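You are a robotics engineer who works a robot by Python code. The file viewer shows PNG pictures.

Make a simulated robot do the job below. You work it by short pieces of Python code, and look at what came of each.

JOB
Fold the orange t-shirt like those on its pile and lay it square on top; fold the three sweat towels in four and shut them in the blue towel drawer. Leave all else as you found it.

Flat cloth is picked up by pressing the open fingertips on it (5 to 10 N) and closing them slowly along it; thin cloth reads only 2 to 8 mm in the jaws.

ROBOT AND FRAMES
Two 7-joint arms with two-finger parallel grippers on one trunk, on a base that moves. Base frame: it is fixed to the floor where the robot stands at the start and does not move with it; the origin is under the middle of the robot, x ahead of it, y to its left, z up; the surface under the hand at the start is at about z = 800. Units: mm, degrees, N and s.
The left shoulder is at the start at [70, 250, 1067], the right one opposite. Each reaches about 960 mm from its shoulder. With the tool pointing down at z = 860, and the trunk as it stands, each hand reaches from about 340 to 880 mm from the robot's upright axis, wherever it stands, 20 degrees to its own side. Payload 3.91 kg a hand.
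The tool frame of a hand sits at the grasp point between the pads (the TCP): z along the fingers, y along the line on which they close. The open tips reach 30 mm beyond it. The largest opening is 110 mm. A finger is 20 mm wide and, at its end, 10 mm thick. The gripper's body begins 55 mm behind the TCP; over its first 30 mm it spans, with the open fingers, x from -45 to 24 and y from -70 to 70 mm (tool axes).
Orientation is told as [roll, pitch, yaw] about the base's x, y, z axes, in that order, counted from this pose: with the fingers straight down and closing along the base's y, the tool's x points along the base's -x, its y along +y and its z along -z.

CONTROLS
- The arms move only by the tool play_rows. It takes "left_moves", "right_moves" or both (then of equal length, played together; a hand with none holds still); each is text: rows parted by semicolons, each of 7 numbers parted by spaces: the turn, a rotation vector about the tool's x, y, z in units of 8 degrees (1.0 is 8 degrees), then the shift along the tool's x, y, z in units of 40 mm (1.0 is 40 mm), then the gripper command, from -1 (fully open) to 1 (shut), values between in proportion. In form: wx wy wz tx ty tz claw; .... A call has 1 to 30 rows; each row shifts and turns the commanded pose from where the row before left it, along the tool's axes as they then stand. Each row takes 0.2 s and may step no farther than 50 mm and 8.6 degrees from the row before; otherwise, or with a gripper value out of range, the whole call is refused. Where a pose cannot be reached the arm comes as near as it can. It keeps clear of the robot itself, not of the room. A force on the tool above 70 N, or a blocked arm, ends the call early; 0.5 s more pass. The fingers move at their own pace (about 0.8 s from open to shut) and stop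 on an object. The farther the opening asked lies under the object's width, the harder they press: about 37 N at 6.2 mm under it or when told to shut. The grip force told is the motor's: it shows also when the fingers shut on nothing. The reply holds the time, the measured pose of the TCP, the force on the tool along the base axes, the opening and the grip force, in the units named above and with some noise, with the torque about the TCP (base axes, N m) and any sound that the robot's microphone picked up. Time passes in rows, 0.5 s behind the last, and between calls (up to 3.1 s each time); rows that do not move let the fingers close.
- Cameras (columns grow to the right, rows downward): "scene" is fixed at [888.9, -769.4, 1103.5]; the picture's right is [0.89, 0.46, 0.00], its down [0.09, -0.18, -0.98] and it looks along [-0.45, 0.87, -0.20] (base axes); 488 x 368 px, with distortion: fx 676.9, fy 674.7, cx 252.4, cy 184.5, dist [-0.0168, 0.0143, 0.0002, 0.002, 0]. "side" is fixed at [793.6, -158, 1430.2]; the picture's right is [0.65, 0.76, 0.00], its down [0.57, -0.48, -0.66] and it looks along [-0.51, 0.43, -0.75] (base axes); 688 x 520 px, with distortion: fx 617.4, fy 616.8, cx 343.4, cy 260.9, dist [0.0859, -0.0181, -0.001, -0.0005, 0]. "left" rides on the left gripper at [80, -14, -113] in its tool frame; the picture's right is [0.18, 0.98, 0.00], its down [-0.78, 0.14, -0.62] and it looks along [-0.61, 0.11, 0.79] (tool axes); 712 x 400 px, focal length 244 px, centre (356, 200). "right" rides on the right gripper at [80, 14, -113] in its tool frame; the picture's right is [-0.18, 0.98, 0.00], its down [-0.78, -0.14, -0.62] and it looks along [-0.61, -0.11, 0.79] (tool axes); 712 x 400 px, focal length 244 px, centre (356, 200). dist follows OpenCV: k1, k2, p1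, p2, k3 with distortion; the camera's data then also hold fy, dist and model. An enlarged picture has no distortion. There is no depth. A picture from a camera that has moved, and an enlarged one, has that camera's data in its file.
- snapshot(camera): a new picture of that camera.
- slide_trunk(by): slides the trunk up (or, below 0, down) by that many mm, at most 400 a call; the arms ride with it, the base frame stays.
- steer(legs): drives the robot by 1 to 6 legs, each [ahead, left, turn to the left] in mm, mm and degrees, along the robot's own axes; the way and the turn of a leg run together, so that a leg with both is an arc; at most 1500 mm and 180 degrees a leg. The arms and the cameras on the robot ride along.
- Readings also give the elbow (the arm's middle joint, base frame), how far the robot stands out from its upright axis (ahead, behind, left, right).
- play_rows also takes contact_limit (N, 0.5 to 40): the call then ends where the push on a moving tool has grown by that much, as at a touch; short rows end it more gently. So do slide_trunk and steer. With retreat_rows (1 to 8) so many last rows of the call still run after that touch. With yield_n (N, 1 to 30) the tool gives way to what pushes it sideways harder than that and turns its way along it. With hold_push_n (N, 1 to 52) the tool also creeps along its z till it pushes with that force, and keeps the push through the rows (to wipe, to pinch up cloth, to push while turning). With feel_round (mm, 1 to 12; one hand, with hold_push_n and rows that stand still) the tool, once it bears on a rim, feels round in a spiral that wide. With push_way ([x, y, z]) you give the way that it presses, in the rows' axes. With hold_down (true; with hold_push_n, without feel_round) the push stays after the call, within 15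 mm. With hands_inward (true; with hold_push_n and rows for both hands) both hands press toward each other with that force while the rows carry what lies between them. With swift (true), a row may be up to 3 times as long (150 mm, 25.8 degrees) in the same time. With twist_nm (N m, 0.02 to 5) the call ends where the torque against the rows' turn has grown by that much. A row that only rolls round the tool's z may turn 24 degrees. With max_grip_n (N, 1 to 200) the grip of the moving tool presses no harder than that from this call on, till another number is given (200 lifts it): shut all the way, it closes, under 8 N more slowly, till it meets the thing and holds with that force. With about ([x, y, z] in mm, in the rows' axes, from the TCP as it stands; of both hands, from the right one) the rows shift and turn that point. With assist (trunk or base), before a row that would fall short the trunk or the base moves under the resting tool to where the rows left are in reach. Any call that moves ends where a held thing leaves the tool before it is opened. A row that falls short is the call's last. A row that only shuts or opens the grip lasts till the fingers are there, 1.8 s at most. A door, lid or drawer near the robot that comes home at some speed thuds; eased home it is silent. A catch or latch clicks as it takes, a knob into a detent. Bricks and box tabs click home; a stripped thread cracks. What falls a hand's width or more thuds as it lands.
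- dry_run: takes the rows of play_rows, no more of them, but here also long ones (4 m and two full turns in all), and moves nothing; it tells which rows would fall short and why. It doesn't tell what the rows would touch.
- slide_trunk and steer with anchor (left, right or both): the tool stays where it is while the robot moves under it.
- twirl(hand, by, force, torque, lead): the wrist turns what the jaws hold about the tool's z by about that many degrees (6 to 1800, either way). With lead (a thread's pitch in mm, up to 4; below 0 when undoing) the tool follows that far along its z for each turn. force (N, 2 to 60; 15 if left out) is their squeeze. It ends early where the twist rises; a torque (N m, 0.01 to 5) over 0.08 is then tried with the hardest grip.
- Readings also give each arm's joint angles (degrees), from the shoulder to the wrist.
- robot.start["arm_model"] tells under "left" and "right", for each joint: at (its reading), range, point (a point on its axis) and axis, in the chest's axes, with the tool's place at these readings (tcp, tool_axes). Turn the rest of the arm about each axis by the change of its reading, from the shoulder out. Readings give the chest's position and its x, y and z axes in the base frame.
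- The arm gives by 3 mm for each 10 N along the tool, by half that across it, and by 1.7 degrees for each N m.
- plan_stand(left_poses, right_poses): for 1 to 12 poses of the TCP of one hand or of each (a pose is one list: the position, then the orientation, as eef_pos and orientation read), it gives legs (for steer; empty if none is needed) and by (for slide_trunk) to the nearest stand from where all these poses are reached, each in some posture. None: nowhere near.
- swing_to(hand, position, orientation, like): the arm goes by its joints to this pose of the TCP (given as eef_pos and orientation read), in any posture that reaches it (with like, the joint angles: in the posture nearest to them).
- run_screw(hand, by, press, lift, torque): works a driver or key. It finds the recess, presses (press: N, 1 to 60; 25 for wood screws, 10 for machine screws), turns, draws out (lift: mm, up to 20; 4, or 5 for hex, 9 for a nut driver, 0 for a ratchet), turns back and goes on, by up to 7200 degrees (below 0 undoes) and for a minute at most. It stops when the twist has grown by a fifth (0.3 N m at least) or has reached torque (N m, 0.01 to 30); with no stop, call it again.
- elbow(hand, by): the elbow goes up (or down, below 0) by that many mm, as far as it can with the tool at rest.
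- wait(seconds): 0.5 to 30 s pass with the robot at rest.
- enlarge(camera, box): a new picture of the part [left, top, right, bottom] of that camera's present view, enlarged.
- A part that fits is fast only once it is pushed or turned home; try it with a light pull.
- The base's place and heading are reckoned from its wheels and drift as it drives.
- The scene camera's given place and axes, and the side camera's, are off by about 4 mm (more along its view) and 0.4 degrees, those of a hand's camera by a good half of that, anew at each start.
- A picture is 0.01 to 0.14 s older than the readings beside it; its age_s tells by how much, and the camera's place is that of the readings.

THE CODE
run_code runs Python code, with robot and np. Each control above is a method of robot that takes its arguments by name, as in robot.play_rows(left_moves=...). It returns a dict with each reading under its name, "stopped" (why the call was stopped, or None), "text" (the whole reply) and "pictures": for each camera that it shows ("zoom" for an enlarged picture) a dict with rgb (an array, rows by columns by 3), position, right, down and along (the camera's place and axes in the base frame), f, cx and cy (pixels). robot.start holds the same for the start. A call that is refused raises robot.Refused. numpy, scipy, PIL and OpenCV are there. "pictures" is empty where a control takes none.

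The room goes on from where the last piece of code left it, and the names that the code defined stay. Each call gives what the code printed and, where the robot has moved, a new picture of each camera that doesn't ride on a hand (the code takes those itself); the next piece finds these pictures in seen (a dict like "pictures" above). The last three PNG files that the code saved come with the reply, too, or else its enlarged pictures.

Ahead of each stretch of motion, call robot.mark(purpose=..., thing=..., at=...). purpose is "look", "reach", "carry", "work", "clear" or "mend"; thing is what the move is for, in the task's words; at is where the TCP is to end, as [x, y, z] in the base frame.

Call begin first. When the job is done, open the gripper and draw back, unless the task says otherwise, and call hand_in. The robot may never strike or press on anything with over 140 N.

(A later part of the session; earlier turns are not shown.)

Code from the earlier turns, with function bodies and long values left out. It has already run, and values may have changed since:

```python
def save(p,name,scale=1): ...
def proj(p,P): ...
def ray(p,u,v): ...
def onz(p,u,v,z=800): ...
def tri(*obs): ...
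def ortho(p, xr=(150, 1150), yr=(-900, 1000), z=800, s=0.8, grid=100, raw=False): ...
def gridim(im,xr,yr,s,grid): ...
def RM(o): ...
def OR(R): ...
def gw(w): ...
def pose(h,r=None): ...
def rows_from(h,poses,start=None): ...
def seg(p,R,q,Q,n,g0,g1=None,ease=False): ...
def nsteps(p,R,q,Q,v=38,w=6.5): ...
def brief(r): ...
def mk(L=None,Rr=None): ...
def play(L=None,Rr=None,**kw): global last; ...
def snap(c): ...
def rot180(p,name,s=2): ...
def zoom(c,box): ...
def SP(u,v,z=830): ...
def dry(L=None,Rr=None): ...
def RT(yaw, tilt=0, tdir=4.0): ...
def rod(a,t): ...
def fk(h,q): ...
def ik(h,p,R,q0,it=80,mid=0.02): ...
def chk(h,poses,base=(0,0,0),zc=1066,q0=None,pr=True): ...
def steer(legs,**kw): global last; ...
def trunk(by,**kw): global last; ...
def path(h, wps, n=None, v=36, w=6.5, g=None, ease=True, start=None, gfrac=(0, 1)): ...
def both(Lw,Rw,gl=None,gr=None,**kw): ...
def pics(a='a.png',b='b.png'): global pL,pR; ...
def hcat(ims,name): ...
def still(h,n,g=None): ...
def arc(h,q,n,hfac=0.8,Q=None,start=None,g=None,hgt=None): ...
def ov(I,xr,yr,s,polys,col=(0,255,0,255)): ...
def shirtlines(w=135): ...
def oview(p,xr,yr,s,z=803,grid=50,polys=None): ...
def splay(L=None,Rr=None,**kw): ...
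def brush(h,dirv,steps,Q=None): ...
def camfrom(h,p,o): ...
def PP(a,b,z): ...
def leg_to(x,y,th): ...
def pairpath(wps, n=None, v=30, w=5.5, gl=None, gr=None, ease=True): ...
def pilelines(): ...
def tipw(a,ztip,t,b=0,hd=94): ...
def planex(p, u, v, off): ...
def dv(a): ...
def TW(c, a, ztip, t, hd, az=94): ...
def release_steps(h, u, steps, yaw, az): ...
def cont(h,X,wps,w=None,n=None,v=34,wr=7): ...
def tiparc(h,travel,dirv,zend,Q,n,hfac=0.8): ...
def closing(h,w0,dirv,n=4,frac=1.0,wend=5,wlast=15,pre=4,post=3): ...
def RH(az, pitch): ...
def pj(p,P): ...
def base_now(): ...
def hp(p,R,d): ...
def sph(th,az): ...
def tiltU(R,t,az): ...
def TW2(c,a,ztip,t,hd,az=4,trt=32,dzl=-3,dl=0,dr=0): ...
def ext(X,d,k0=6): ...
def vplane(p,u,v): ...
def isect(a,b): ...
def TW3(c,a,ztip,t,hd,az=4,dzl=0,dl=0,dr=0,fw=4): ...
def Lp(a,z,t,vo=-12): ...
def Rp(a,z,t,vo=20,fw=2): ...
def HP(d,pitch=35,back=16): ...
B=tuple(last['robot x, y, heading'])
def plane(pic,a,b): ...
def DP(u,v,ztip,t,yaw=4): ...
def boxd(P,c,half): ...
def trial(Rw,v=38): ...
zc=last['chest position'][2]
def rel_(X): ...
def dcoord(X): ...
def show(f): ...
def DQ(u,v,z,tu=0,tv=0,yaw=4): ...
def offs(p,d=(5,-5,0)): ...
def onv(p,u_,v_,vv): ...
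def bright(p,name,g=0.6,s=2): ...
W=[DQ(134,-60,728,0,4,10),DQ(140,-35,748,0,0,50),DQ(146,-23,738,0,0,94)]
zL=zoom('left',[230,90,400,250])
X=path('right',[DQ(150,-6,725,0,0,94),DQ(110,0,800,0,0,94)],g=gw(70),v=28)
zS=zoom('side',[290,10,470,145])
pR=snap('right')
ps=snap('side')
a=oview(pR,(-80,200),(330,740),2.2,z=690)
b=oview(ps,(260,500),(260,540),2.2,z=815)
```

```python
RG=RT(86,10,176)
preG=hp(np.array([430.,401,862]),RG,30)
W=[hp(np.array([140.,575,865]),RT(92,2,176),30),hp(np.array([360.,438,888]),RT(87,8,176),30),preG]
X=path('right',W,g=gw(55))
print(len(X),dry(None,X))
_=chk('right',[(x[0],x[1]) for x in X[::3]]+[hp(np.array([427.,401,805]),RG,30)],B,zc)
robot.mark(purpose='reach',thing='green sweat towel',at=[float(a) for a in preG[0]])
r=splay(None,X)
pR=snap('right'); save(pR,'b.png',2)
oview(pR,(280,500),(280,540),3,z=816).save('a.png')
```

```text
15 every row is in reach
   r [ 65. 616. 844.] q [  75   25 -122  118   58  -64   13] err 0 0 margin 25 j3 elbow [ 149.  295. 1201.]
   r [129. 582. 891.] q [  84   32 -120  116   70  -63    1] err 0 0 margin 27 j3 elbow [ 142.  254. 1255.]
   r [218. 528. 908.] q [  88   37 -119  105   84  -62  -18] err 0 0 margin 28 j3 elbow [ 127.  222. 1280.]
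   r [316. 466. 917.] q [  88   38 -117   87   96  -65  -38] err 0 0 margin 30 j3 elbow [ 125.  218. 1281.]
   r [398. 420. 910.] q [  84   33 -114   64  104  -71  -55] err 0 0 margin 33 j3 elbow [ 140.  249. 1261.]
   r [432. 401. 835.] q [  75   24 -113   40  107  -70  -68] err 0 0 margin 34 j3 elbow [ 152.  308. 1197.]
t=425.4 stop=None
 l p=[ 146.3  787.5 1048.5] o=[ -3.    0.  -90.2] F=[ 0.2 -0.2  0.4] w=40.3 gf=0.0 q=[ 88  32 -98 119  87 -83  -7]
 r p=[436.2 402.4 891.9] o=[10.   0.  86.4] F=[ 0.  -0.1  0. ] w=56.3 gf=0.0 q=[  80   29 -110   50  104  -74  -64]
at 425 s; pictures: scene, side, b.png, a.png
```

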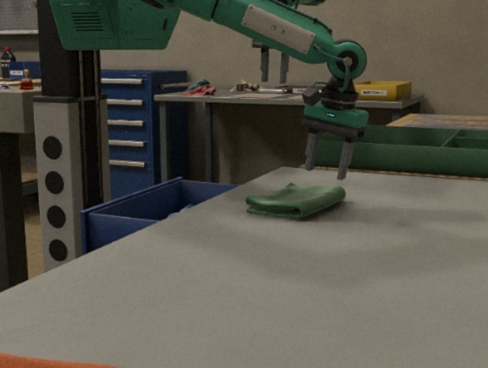

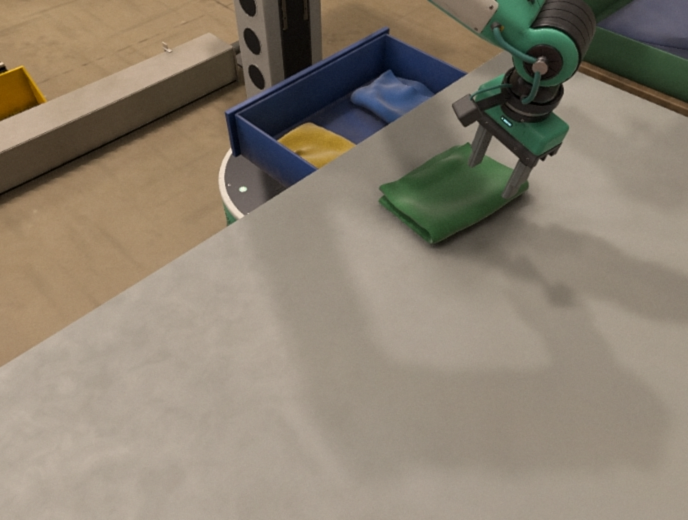

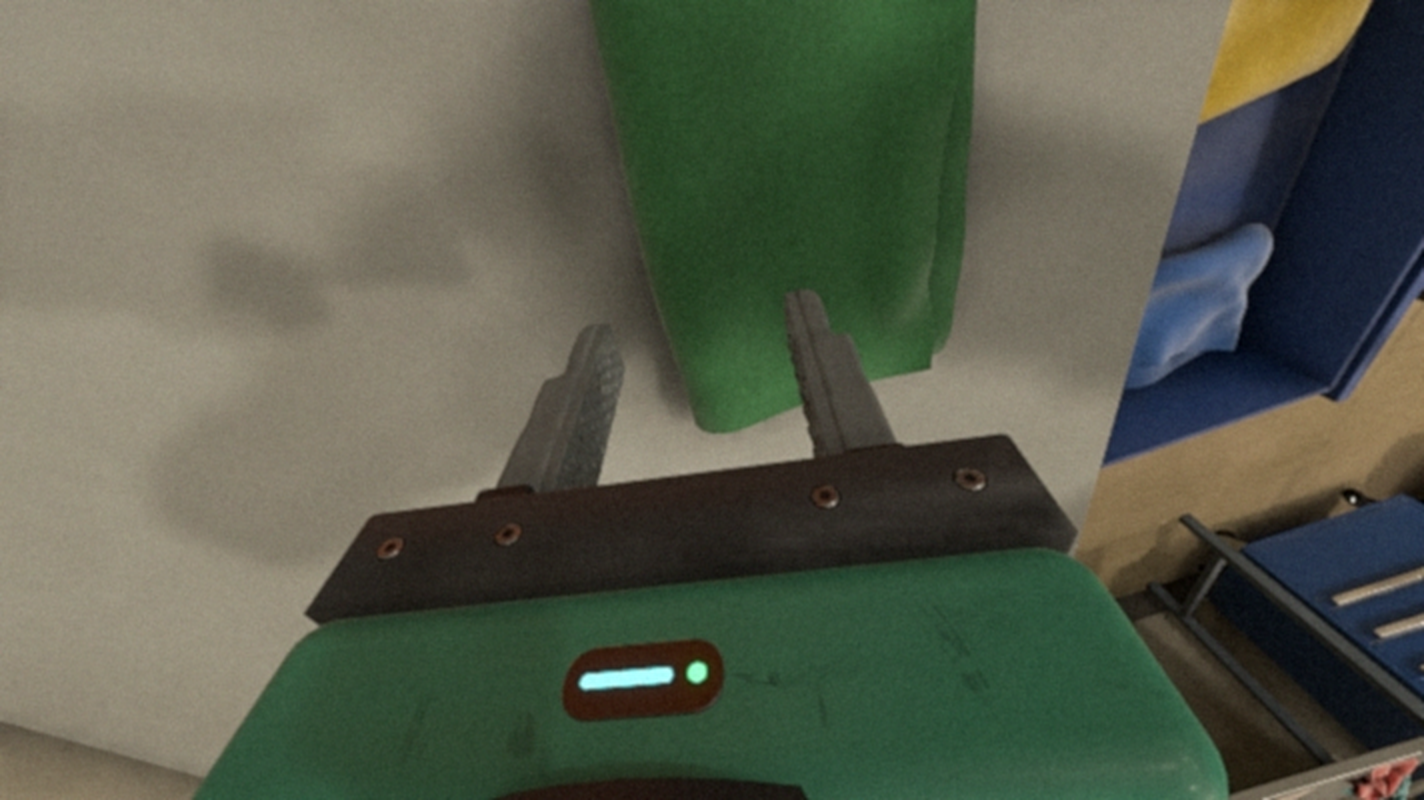

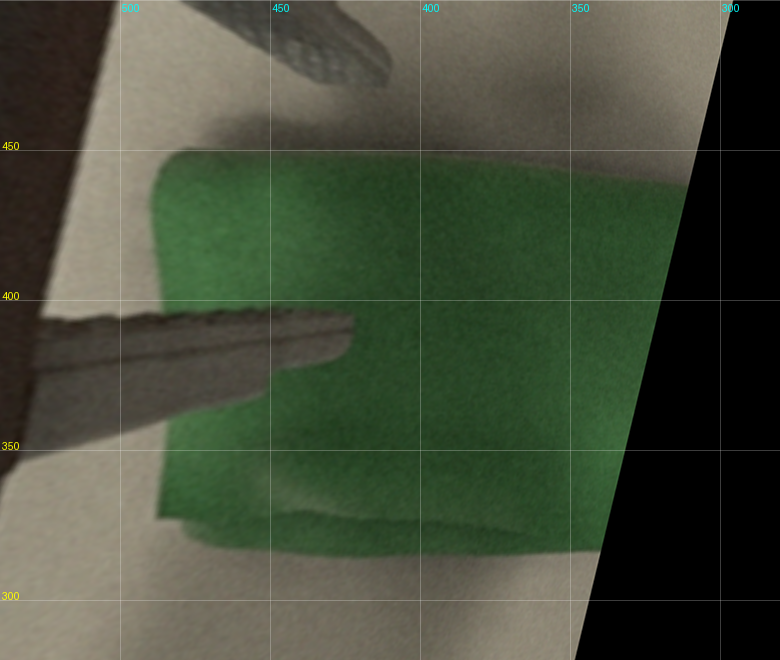

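```python
X=path('right',[hp(np.array([427.5,396,830]),RG,30),hp(np.array([425.5,395,812]),RG,30)],n=5,g=gw(52))
robot.mark(purpose='reach',thing='green sweat towel',at=[float(a) for a in X[-1][0]])
r=splay(None,X)
pR=snap('right'); save(pR,'b.png',2)
z1=zoom('side',[370,110,570,260]); save(z1,'c.png',1)
```

```text
t=426.9 stop=None
 l p=[ 146.2  787.5 1048.6] o=[ -3.    0.  -90.2] F=[ 0.2 -0.1  0.2] w=40.3 gf=0.1 q=[ 88  32 -98 119  87 -83  -7]
 r p=[430.8 394.4 842. ] o=[10.   0.  85.9] F=[ 0.1 -0.3  0. ] w=53.4 gf=0.0 q=[  75   27 -111   45  105  -70  -66]
at 427 s; pictures: scene, side, b.png, c.png
```

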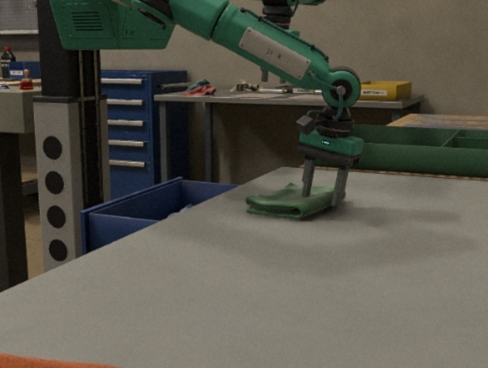

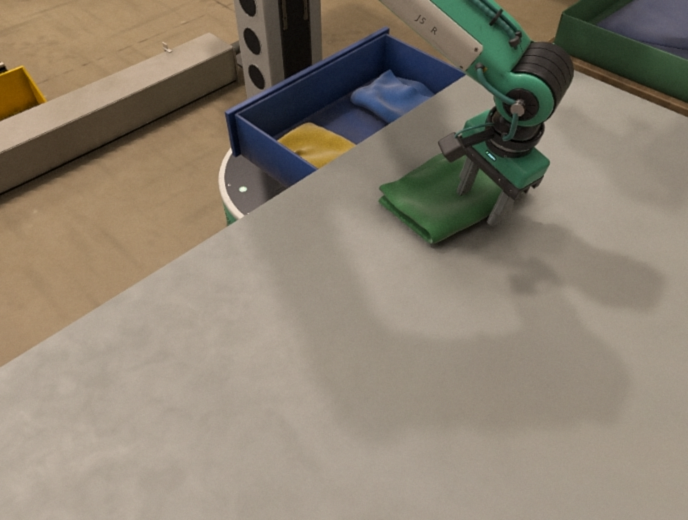

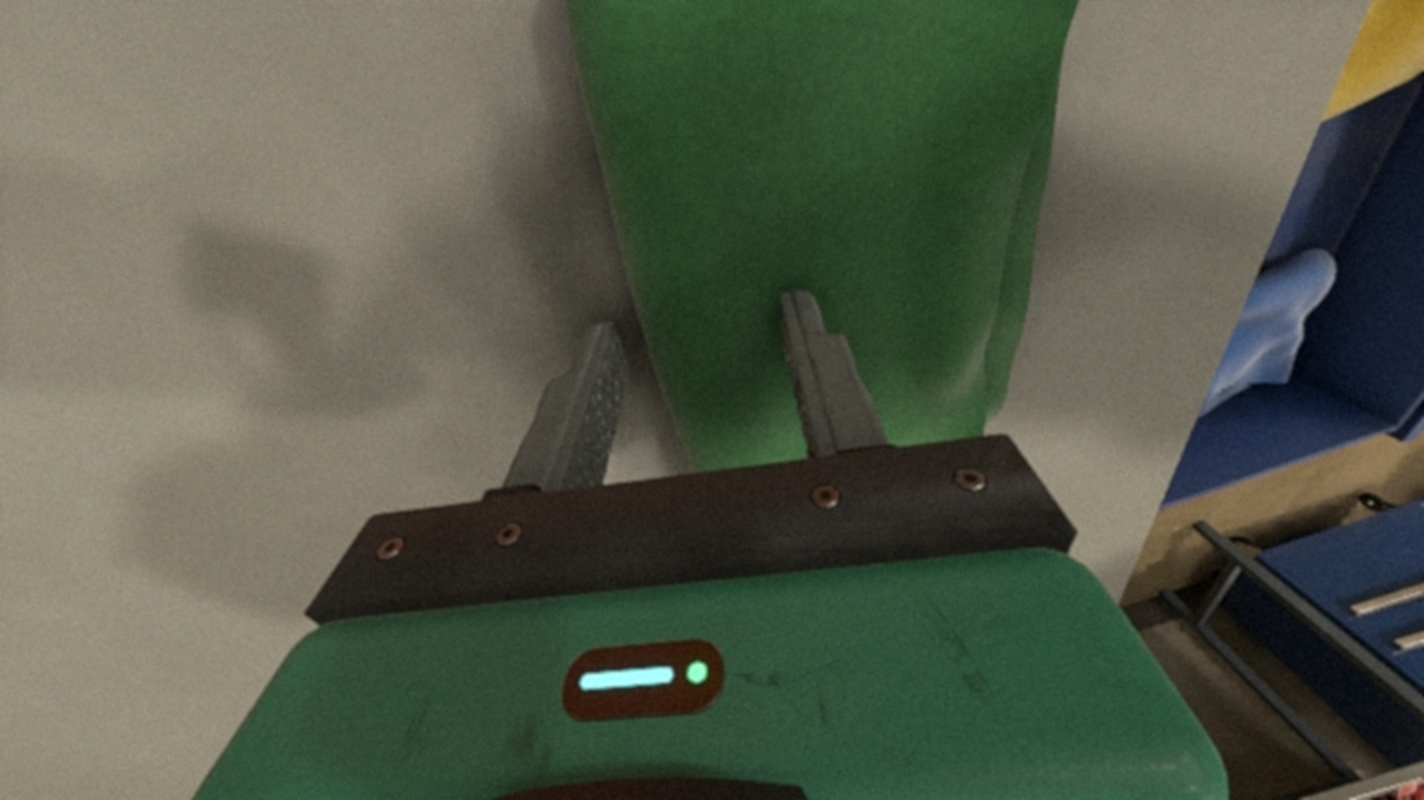

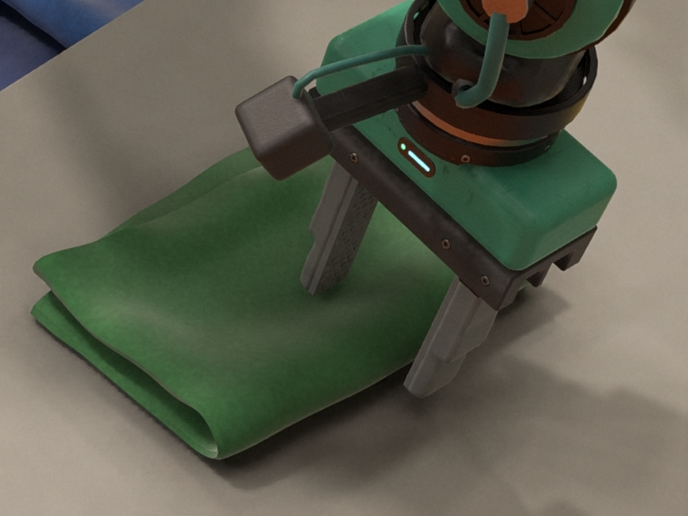

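```python
C=closing('right',52,dv(176),n=5,wend=13,wlast=22)
robot.mark(purpose='work',thing='green sweat towel',at=[float(a) for a in C[-1][0]])
r=splay(None,C,hold_push_n=7)
pR=snap('right'); save(pR,'b.png',2)
z1=zoom('side',[370,110,570,260]); save(z1,'c.png',1)
W=[hp(np.array([390.,398,860]),RT(86,10,176),30),hp(np.array([335.,410,935]),RT(80,6,176),30),hp(np.array([220.,448,952]),RT(48,2,176),30),DQ(-38,22,925,-3,0,12),DQ(-45,2,868,-8,0,4)]
X=path('right',W,g=1.0,v=30,w=6)
print(len(X),dry(None,X))
_=chk('right',[(x[0],x[1]) for x in X[::3]]+[DQ(-45,0,815,-30),DQ(35,0,692,-35)],B,zc)
```

```text
t=430.1 stop=None
 l p=[ 146.   787.8 1048.5] o=[ -3.    0.  -90.2] F=[ 0.  -0.1  0.3] w=40.3 gf=0.1 q=[ 88  32 -98 119  87 -83  -7]
 r p=[409.7 396.6 834.7] o=[ 9.7  0.  85.7] F=[1.8 0.1 6.8] w=9.0 gf=37.3 q=[  75   30 -111   52  103  -68  -62]
21 every row is in reach
   r [407. 397. 851.] q [  77   30 -111   53  103  -70  -61] err 0 0 margin 36 j3 elbow [ 140.  266. 1215.]
   r [384. 399. 914.] q [  84   37 -112   68  101  -71  -52] err 0 0 margin 35 j3 elbow [ 126.  224. 1260.]
   r [328. 412. 968.] q [  91   45 -114   88   96  -71  -32] err 0 0 margin 33 j3 elbow [  97.  178. 1301.]
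   r [260. 436. 980.] q [  94   50 -116  105   90  -69   -1] err 0 0 margin 31 j3 elbow [  76.  154. 1314.]
   r [185. 458. 980.] q [  95   52 -118  119   82  -68   32] err 0 0 margin 25 j4 elbow [  64.  142. 1315.]
   r [110. 476. 967.] q [  92   51 -120  130   72  -70   64] err 0 0 margin 14 j4 elbow [  67.  144. 1301.]
   r [ 72. 479. 938.] q [  86   49 -122  133   63  -73   85] err 0 0 margin 11 j4 elbow [  76.  156. 1275.]
   r [ 60. 485. 841.] q [  72   30 -124  119   58  -93  101] err 0 0 margin 22 j6 elbow [ 130.  263. 1183.]
   r [ 54. 567. 717.] q [  57   13 -123   93   56  -92  100] err 0 0 margin 23 j6 elbow [ 115.  378. 1082.]
at 430 s; pictures: scene, side, b.png, c.png
```

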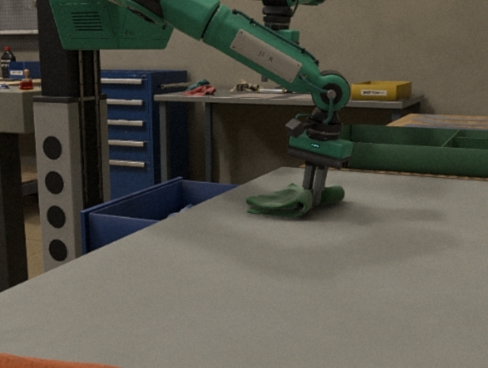

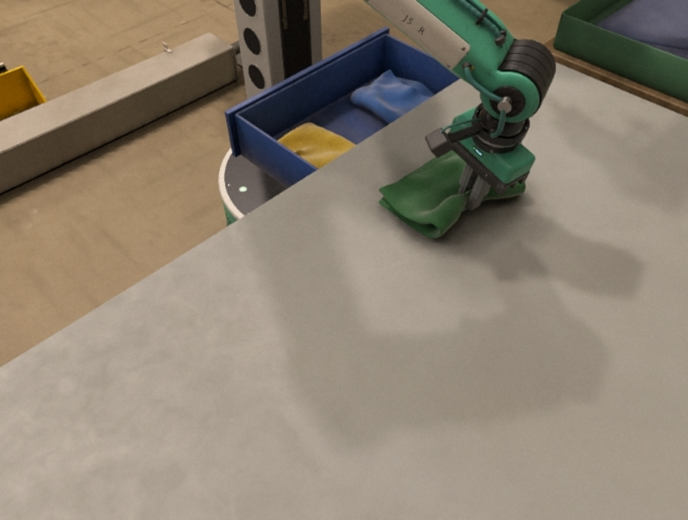

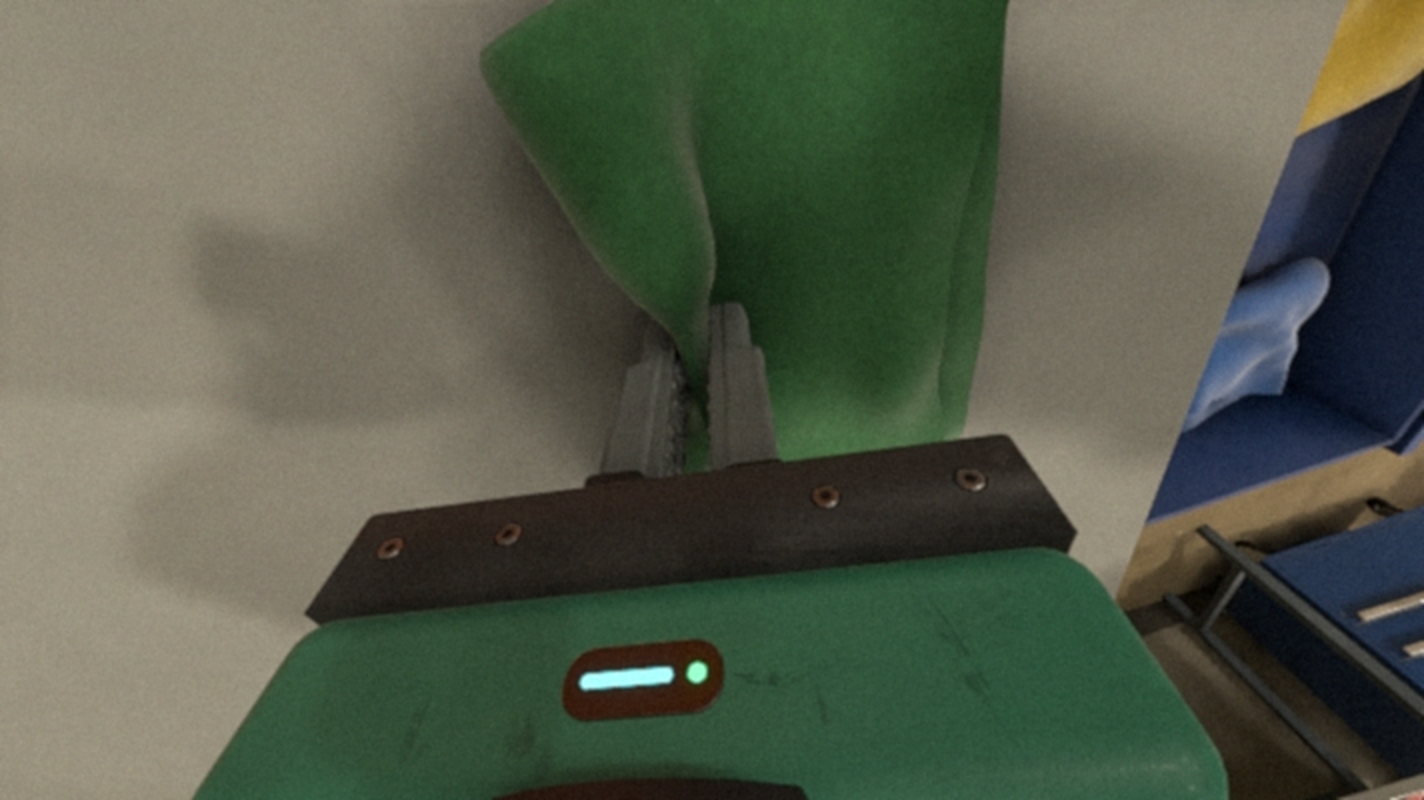

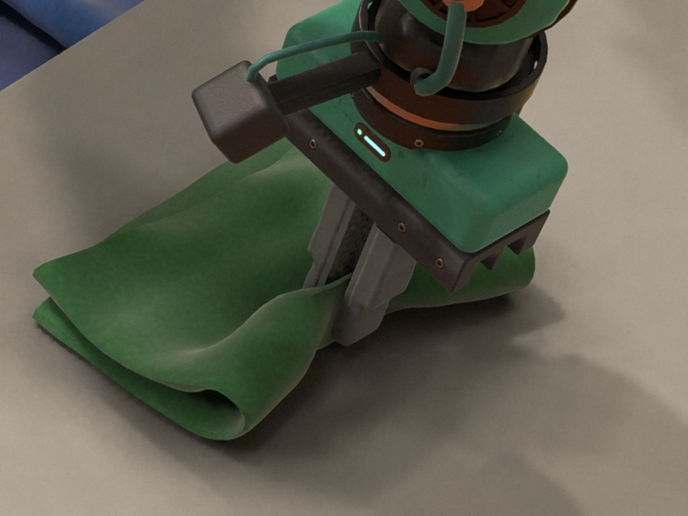

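```python
robot.mark(purpose='carry',thing='green sweat towel',at=[float(a) for a in X[-1][0]])
r=splay(None,X[:5])
z1=zoom('side',[370,40,570,250]); save(z1,'c.png',2)
zC=zoom('scene',[230,110,390,230]); bright(zC,'a.png',0.7)
```

```text
t=431.6 stop=None
 l p=[ 146.8  787.6 1048.4] o=[ -3.1   0.  -90.2] F=[ 0.2 -0.2 -0.1] w=40.3 gf=0.1 q=[ 88  32 -98 119  87 -83  -7]
 r p=[367.1 402.4 935.4] o=[ 8.   0.4 83.1] F=[ 0.3 -0.2 -0.4] w=8.6 gf=36.9 q=[  86   41 -112   77   98  -72  -46]
at 432 s; pictures: scene, side, c.png, a.png
```

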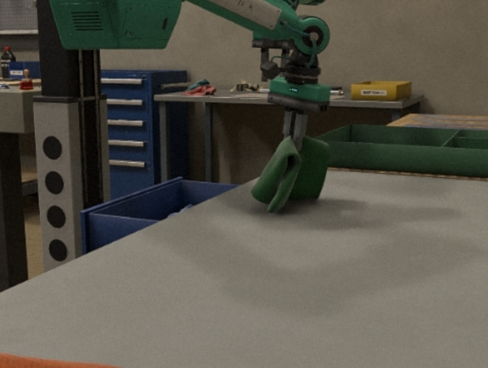

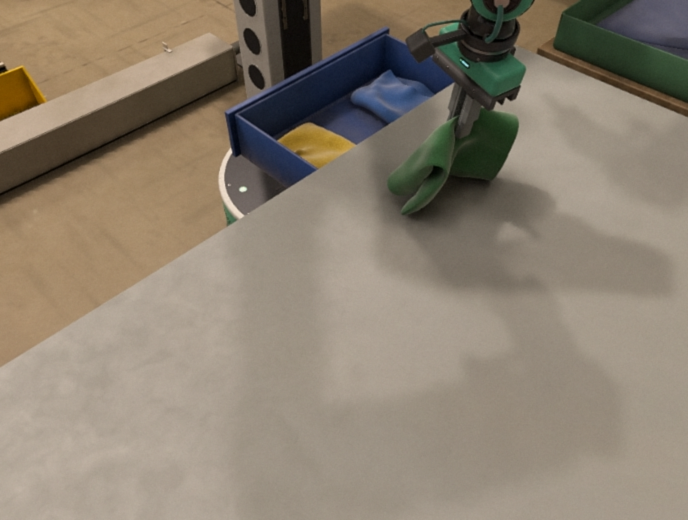

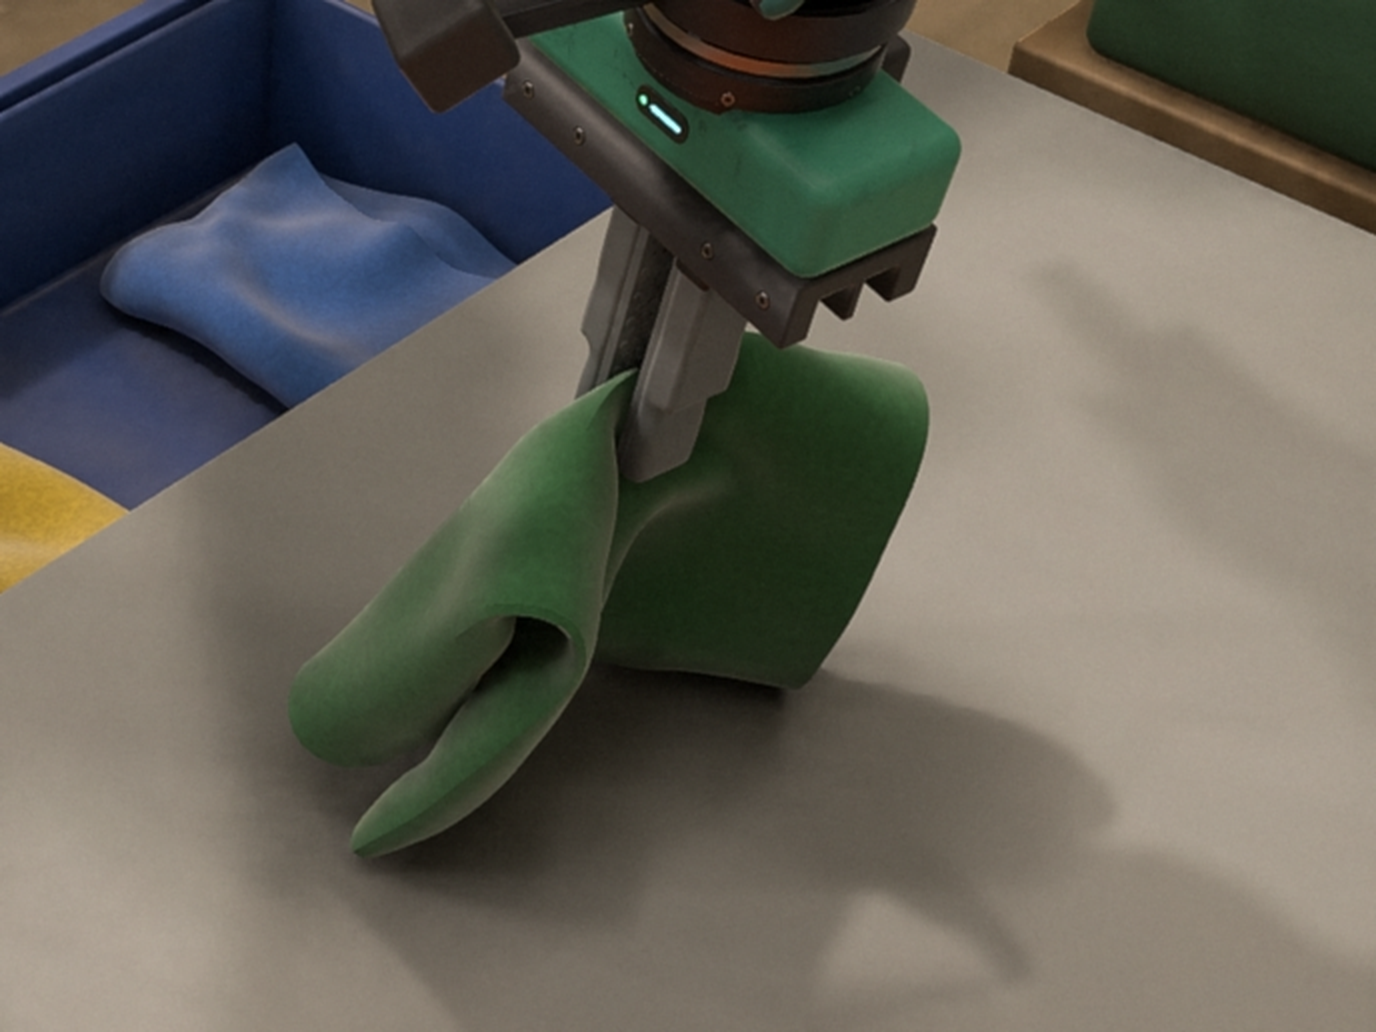

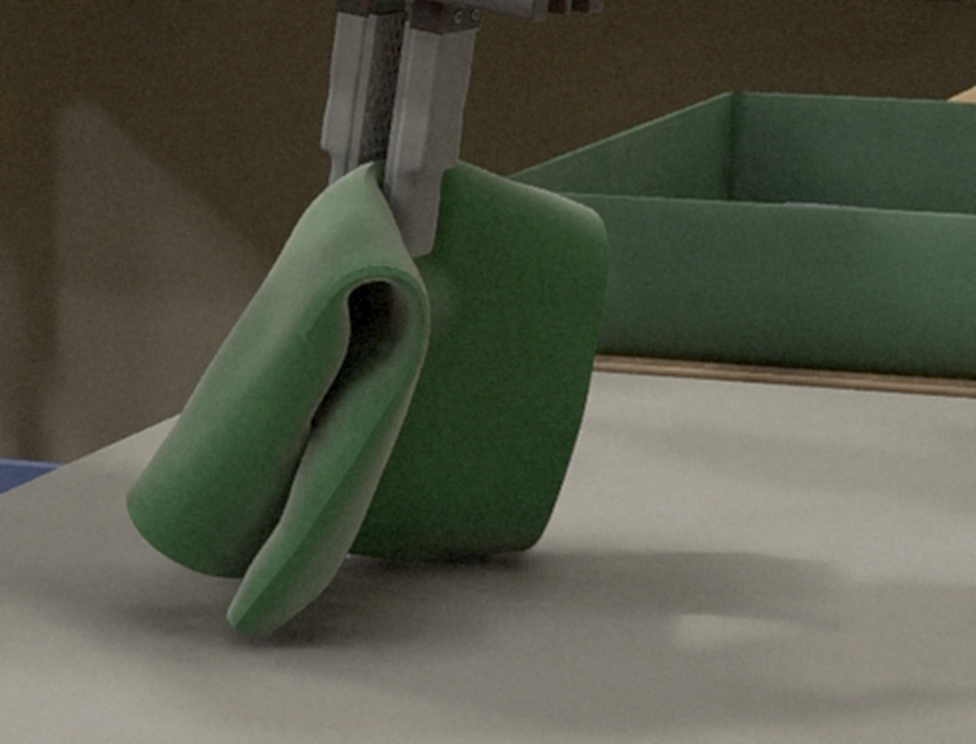

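```python
X=path('right',W[1:],g=1.0,v=30,w=6)
r=splay(None,X)
zS=zoom('side',[250,10,440,160]); bright(zS,'c.png',0.7)
zC=zoom('scene',[100,100,280,240]); bright(zC,'a.png',0.7,1)
pR=snap('right'); bright(pR,'b.png',0.7); zL=zoom('left',[230,130,400,290])
```

```text
t=436.7 stop=None
 l p=[ 146.3  787.5 1048.4] o=[ -3.    0.  -90.2] F=[-0.1 -0.1  0.3] w=40.3 gf=0.0 q=[ 88  32 -98 119  87 -83  -7]
 r p=[ 62.2 475.8 898.4] o=[-8.   0.1  3.7] F=[ 0.  -0.3 -0.6] w=8.6 gf=36.7 q=[  79   47 -122  131   57  -75   93]
at 438 s; pictures: scene, side, c.png, a.png, b.png
```

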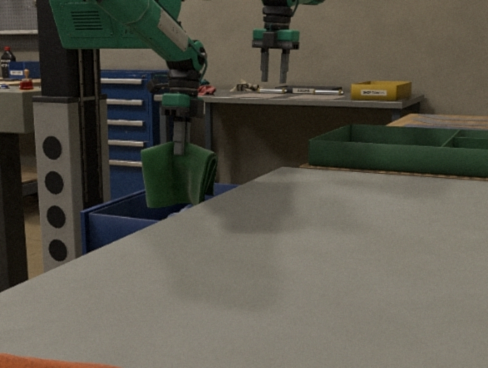

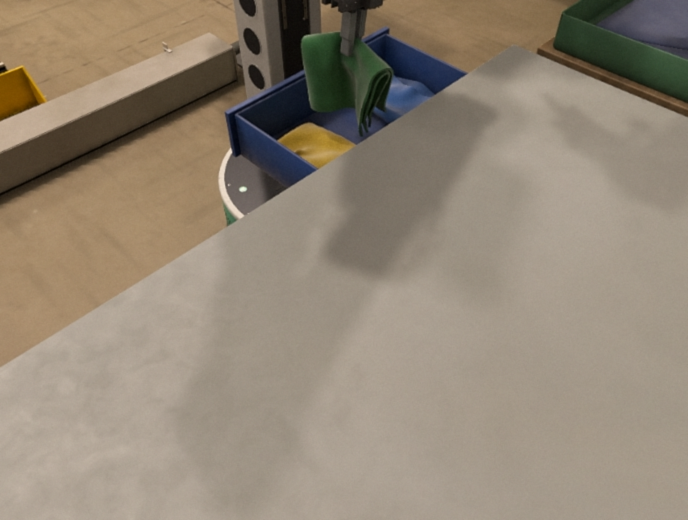

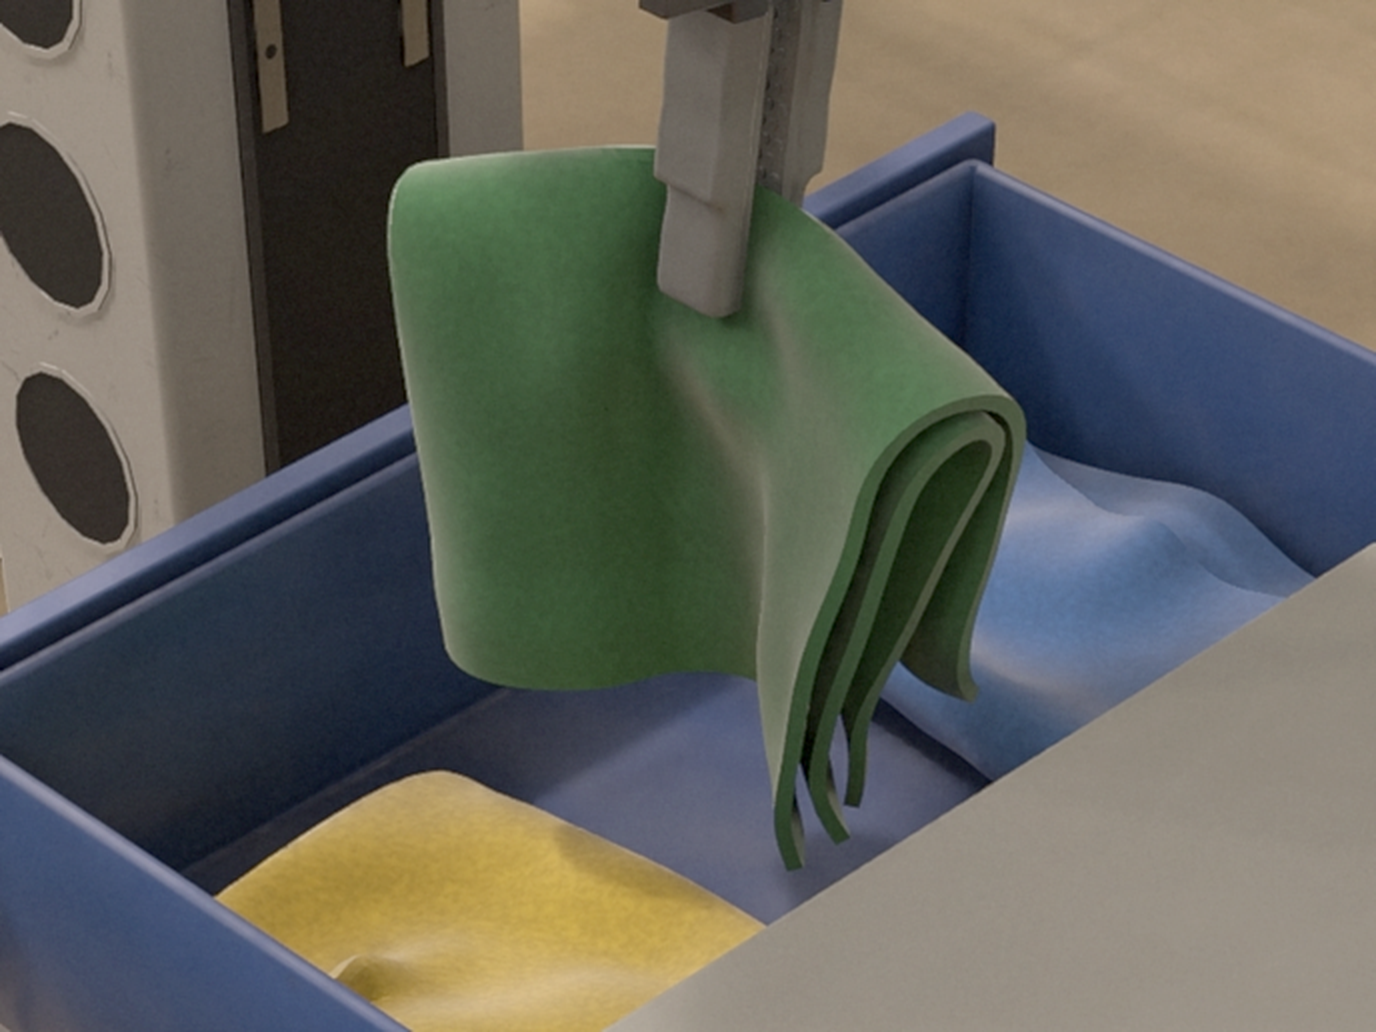

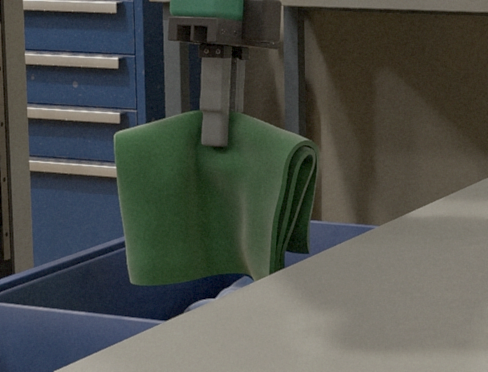

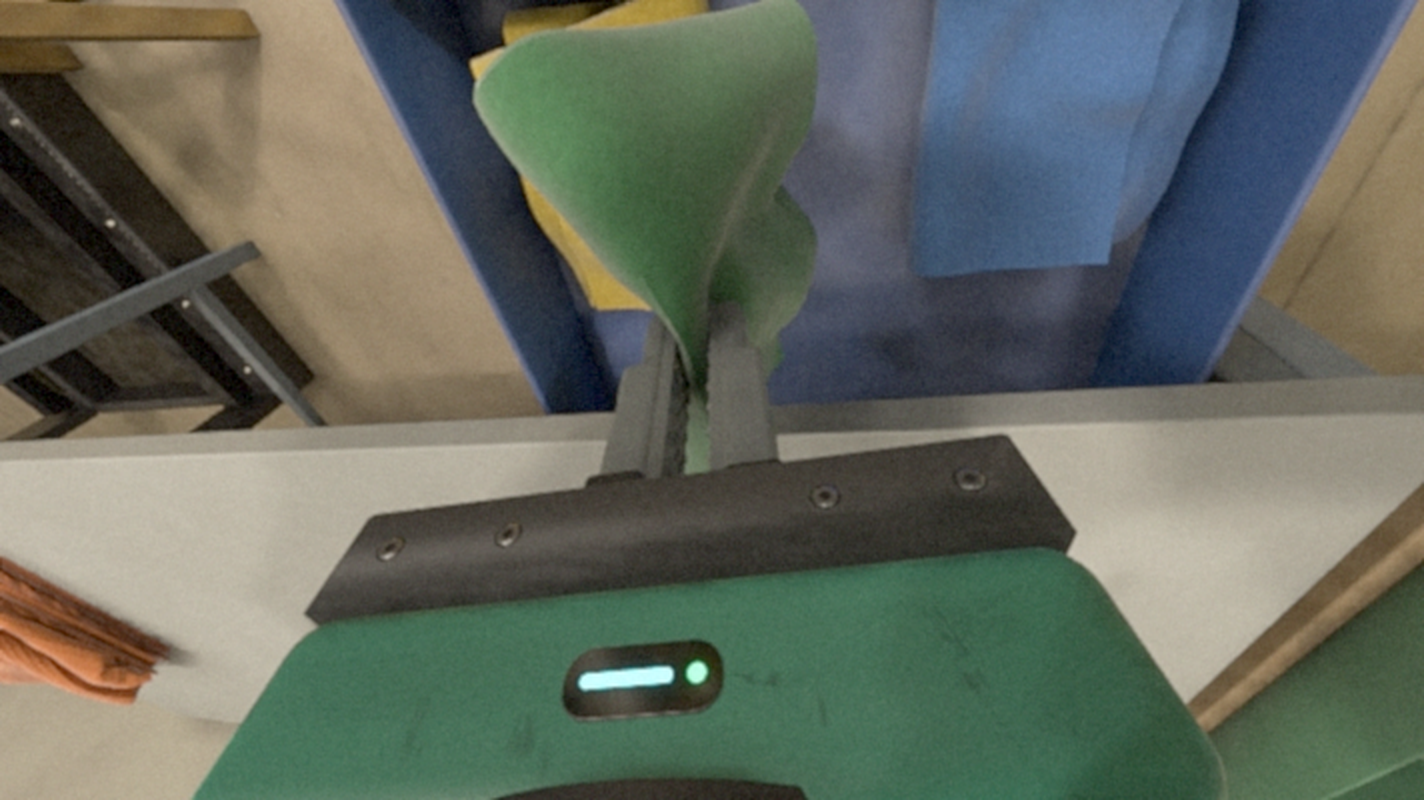

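```python
bright(zL,'a.png',0.7)
zS2=offs(zS); zC2=offs(zC)
o=tri((zS2,975/2,697/2),(zC2,309,254)); print('top outer far corner',np.round(dcoord(o[0])),o[1])
o=tri((zS2,470/2,675/2),(zC2,134,284)); print('near wing bottom',np.round(dcoord(o[0])),o[1])
o=tri((zS2,400/2,175/2),(zC2,115,134)); print('near spine end',np.round(dcoord(o[0])),o[1])
o=tri((zS2,990/2,397/2),(zC2,309,141)); print('far spine end',np.round(dcoord(o[0])),o[1])
for vv in (65,80): print(vv,np.round(onv(zS2,793/2,867/2,vv)),np.round(onv(zS2,842/2,840/2,vv)),np.round(onv(zS2,852/2,805/2,vv)))
for z in (755,): print('keel',np.round(dcoord(onz(pR,817/2,250/2,z))),'near top',np.round(dcoord(onz(pR,810/2,20/2,z))))
print('blue spine',np.round(dcoord(onz(pR,935/2,10/2,688))),np.round(dcoord(onz(pR,917/2,265/2,688))))
```

```text
top outer far corner [ 81. -27. 781.] [0.25887315561624924, 0.258873155616342]
near wing bottom [-51. -85. 753.] [4.243559783322478, 4.243559783322511]
near spine end [-76. -76. 880.] [0.031187085416321057, 0.03118708541619451]
far spine end [ 92. -43. 879.] [2.063542100417967, 2.0635421004181445]
65 [ 65. -76. 745.] [ 65. -57. 744.] [ 65. -54. 753.]
80 [ 80. -91. 761.] [ 80. -73. 760.] [ 80. -70. 769.]
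keel [ 25.  -7. 755.] near top [-72.  -5. 755.]
blue spine [-63.  56. 688.] [ 71.  57. 688.]
at 438 s; pictures: a.png
```

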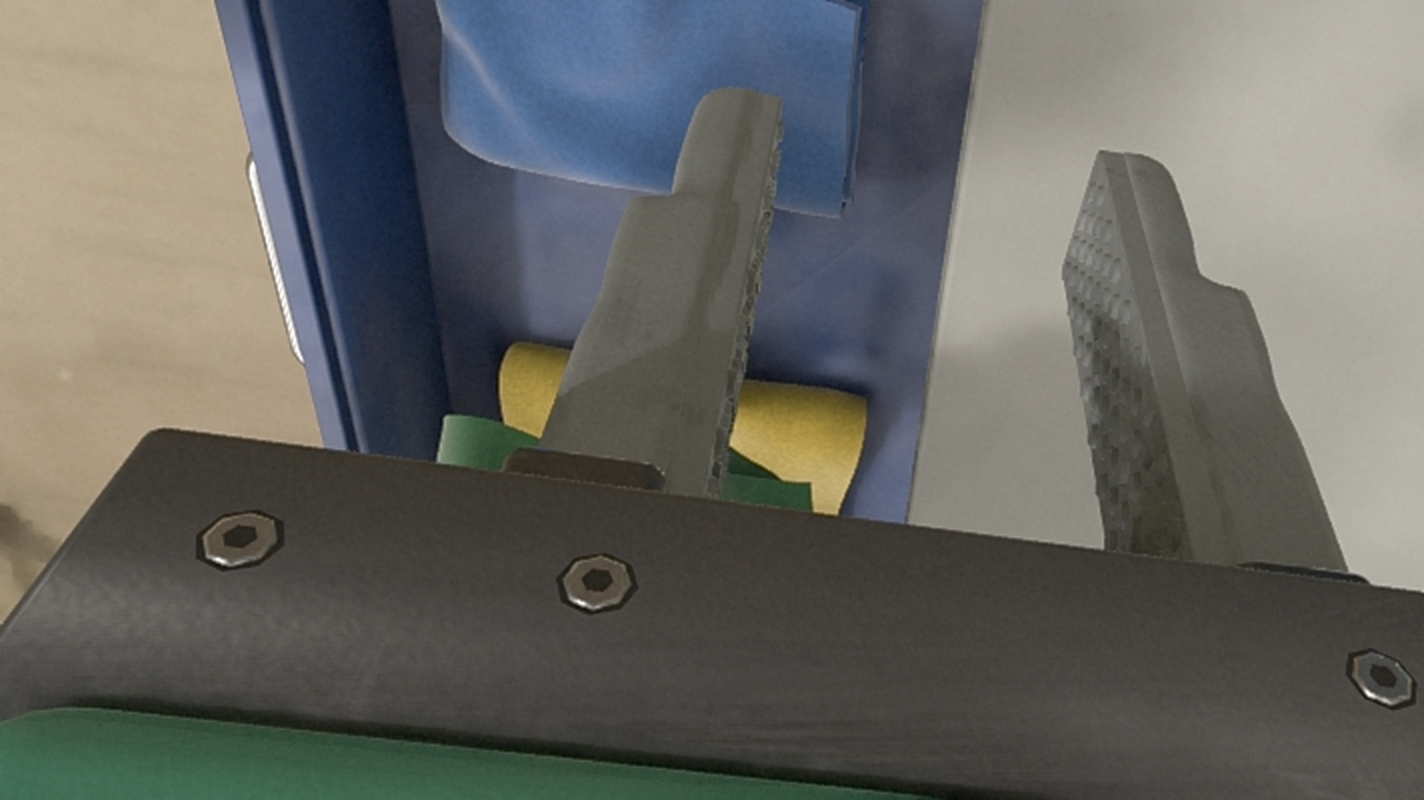

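```python
W=[DQ(-80,0,842,-25),DQ(-93,-2,820,-35),DQ(-62,-3,801,-38),DQ(-25,-3,770,-38)]
X=path('right',W,g=1.0,v=17,w=5)
X2=cont('right',X,[DQ(10,-3,732,-35),DQ(30,-3,700,-30)],n=6)
X2=[(a,b,1.0) for a,b,c in X2]
print(len(X),len(X2),dry(None,X2))
robot.mark(purpose='carry',thing='green sweat towel',at=[float(a) for a in X2[-1][0]])
r=splay(None,X)
zS=zoom('side',[250,40,440,190]); bright(zS,'c.png',0.7)
pR=snap('right'); bright(pR,'b.png',0.7); zL=zoom('left',[230,130,400,290]); bright(zL,'a.png',0.7,1)
```

```text
12 18 every row is in reach
t=441.2 stop=None
 l p=[ 146.4  788.3 1048.7] o=[ -3.    0.  -90.2] F=[ 0.1 -0.2  0. ] w=40.3 gf=0.0 q=[ 88  32 -98 119  87 -83  -7]
 r p=[ 55.3 507.2 793. ] o=[-38.1   0.1   4. ] F=[ 0.1  0.4 -0.7] w=8.6 gf=36.4 q=[  67   21 -127  108   60  -96  104]
at 441 s; pictures: scene, side, c.png, b.png, a.png
```

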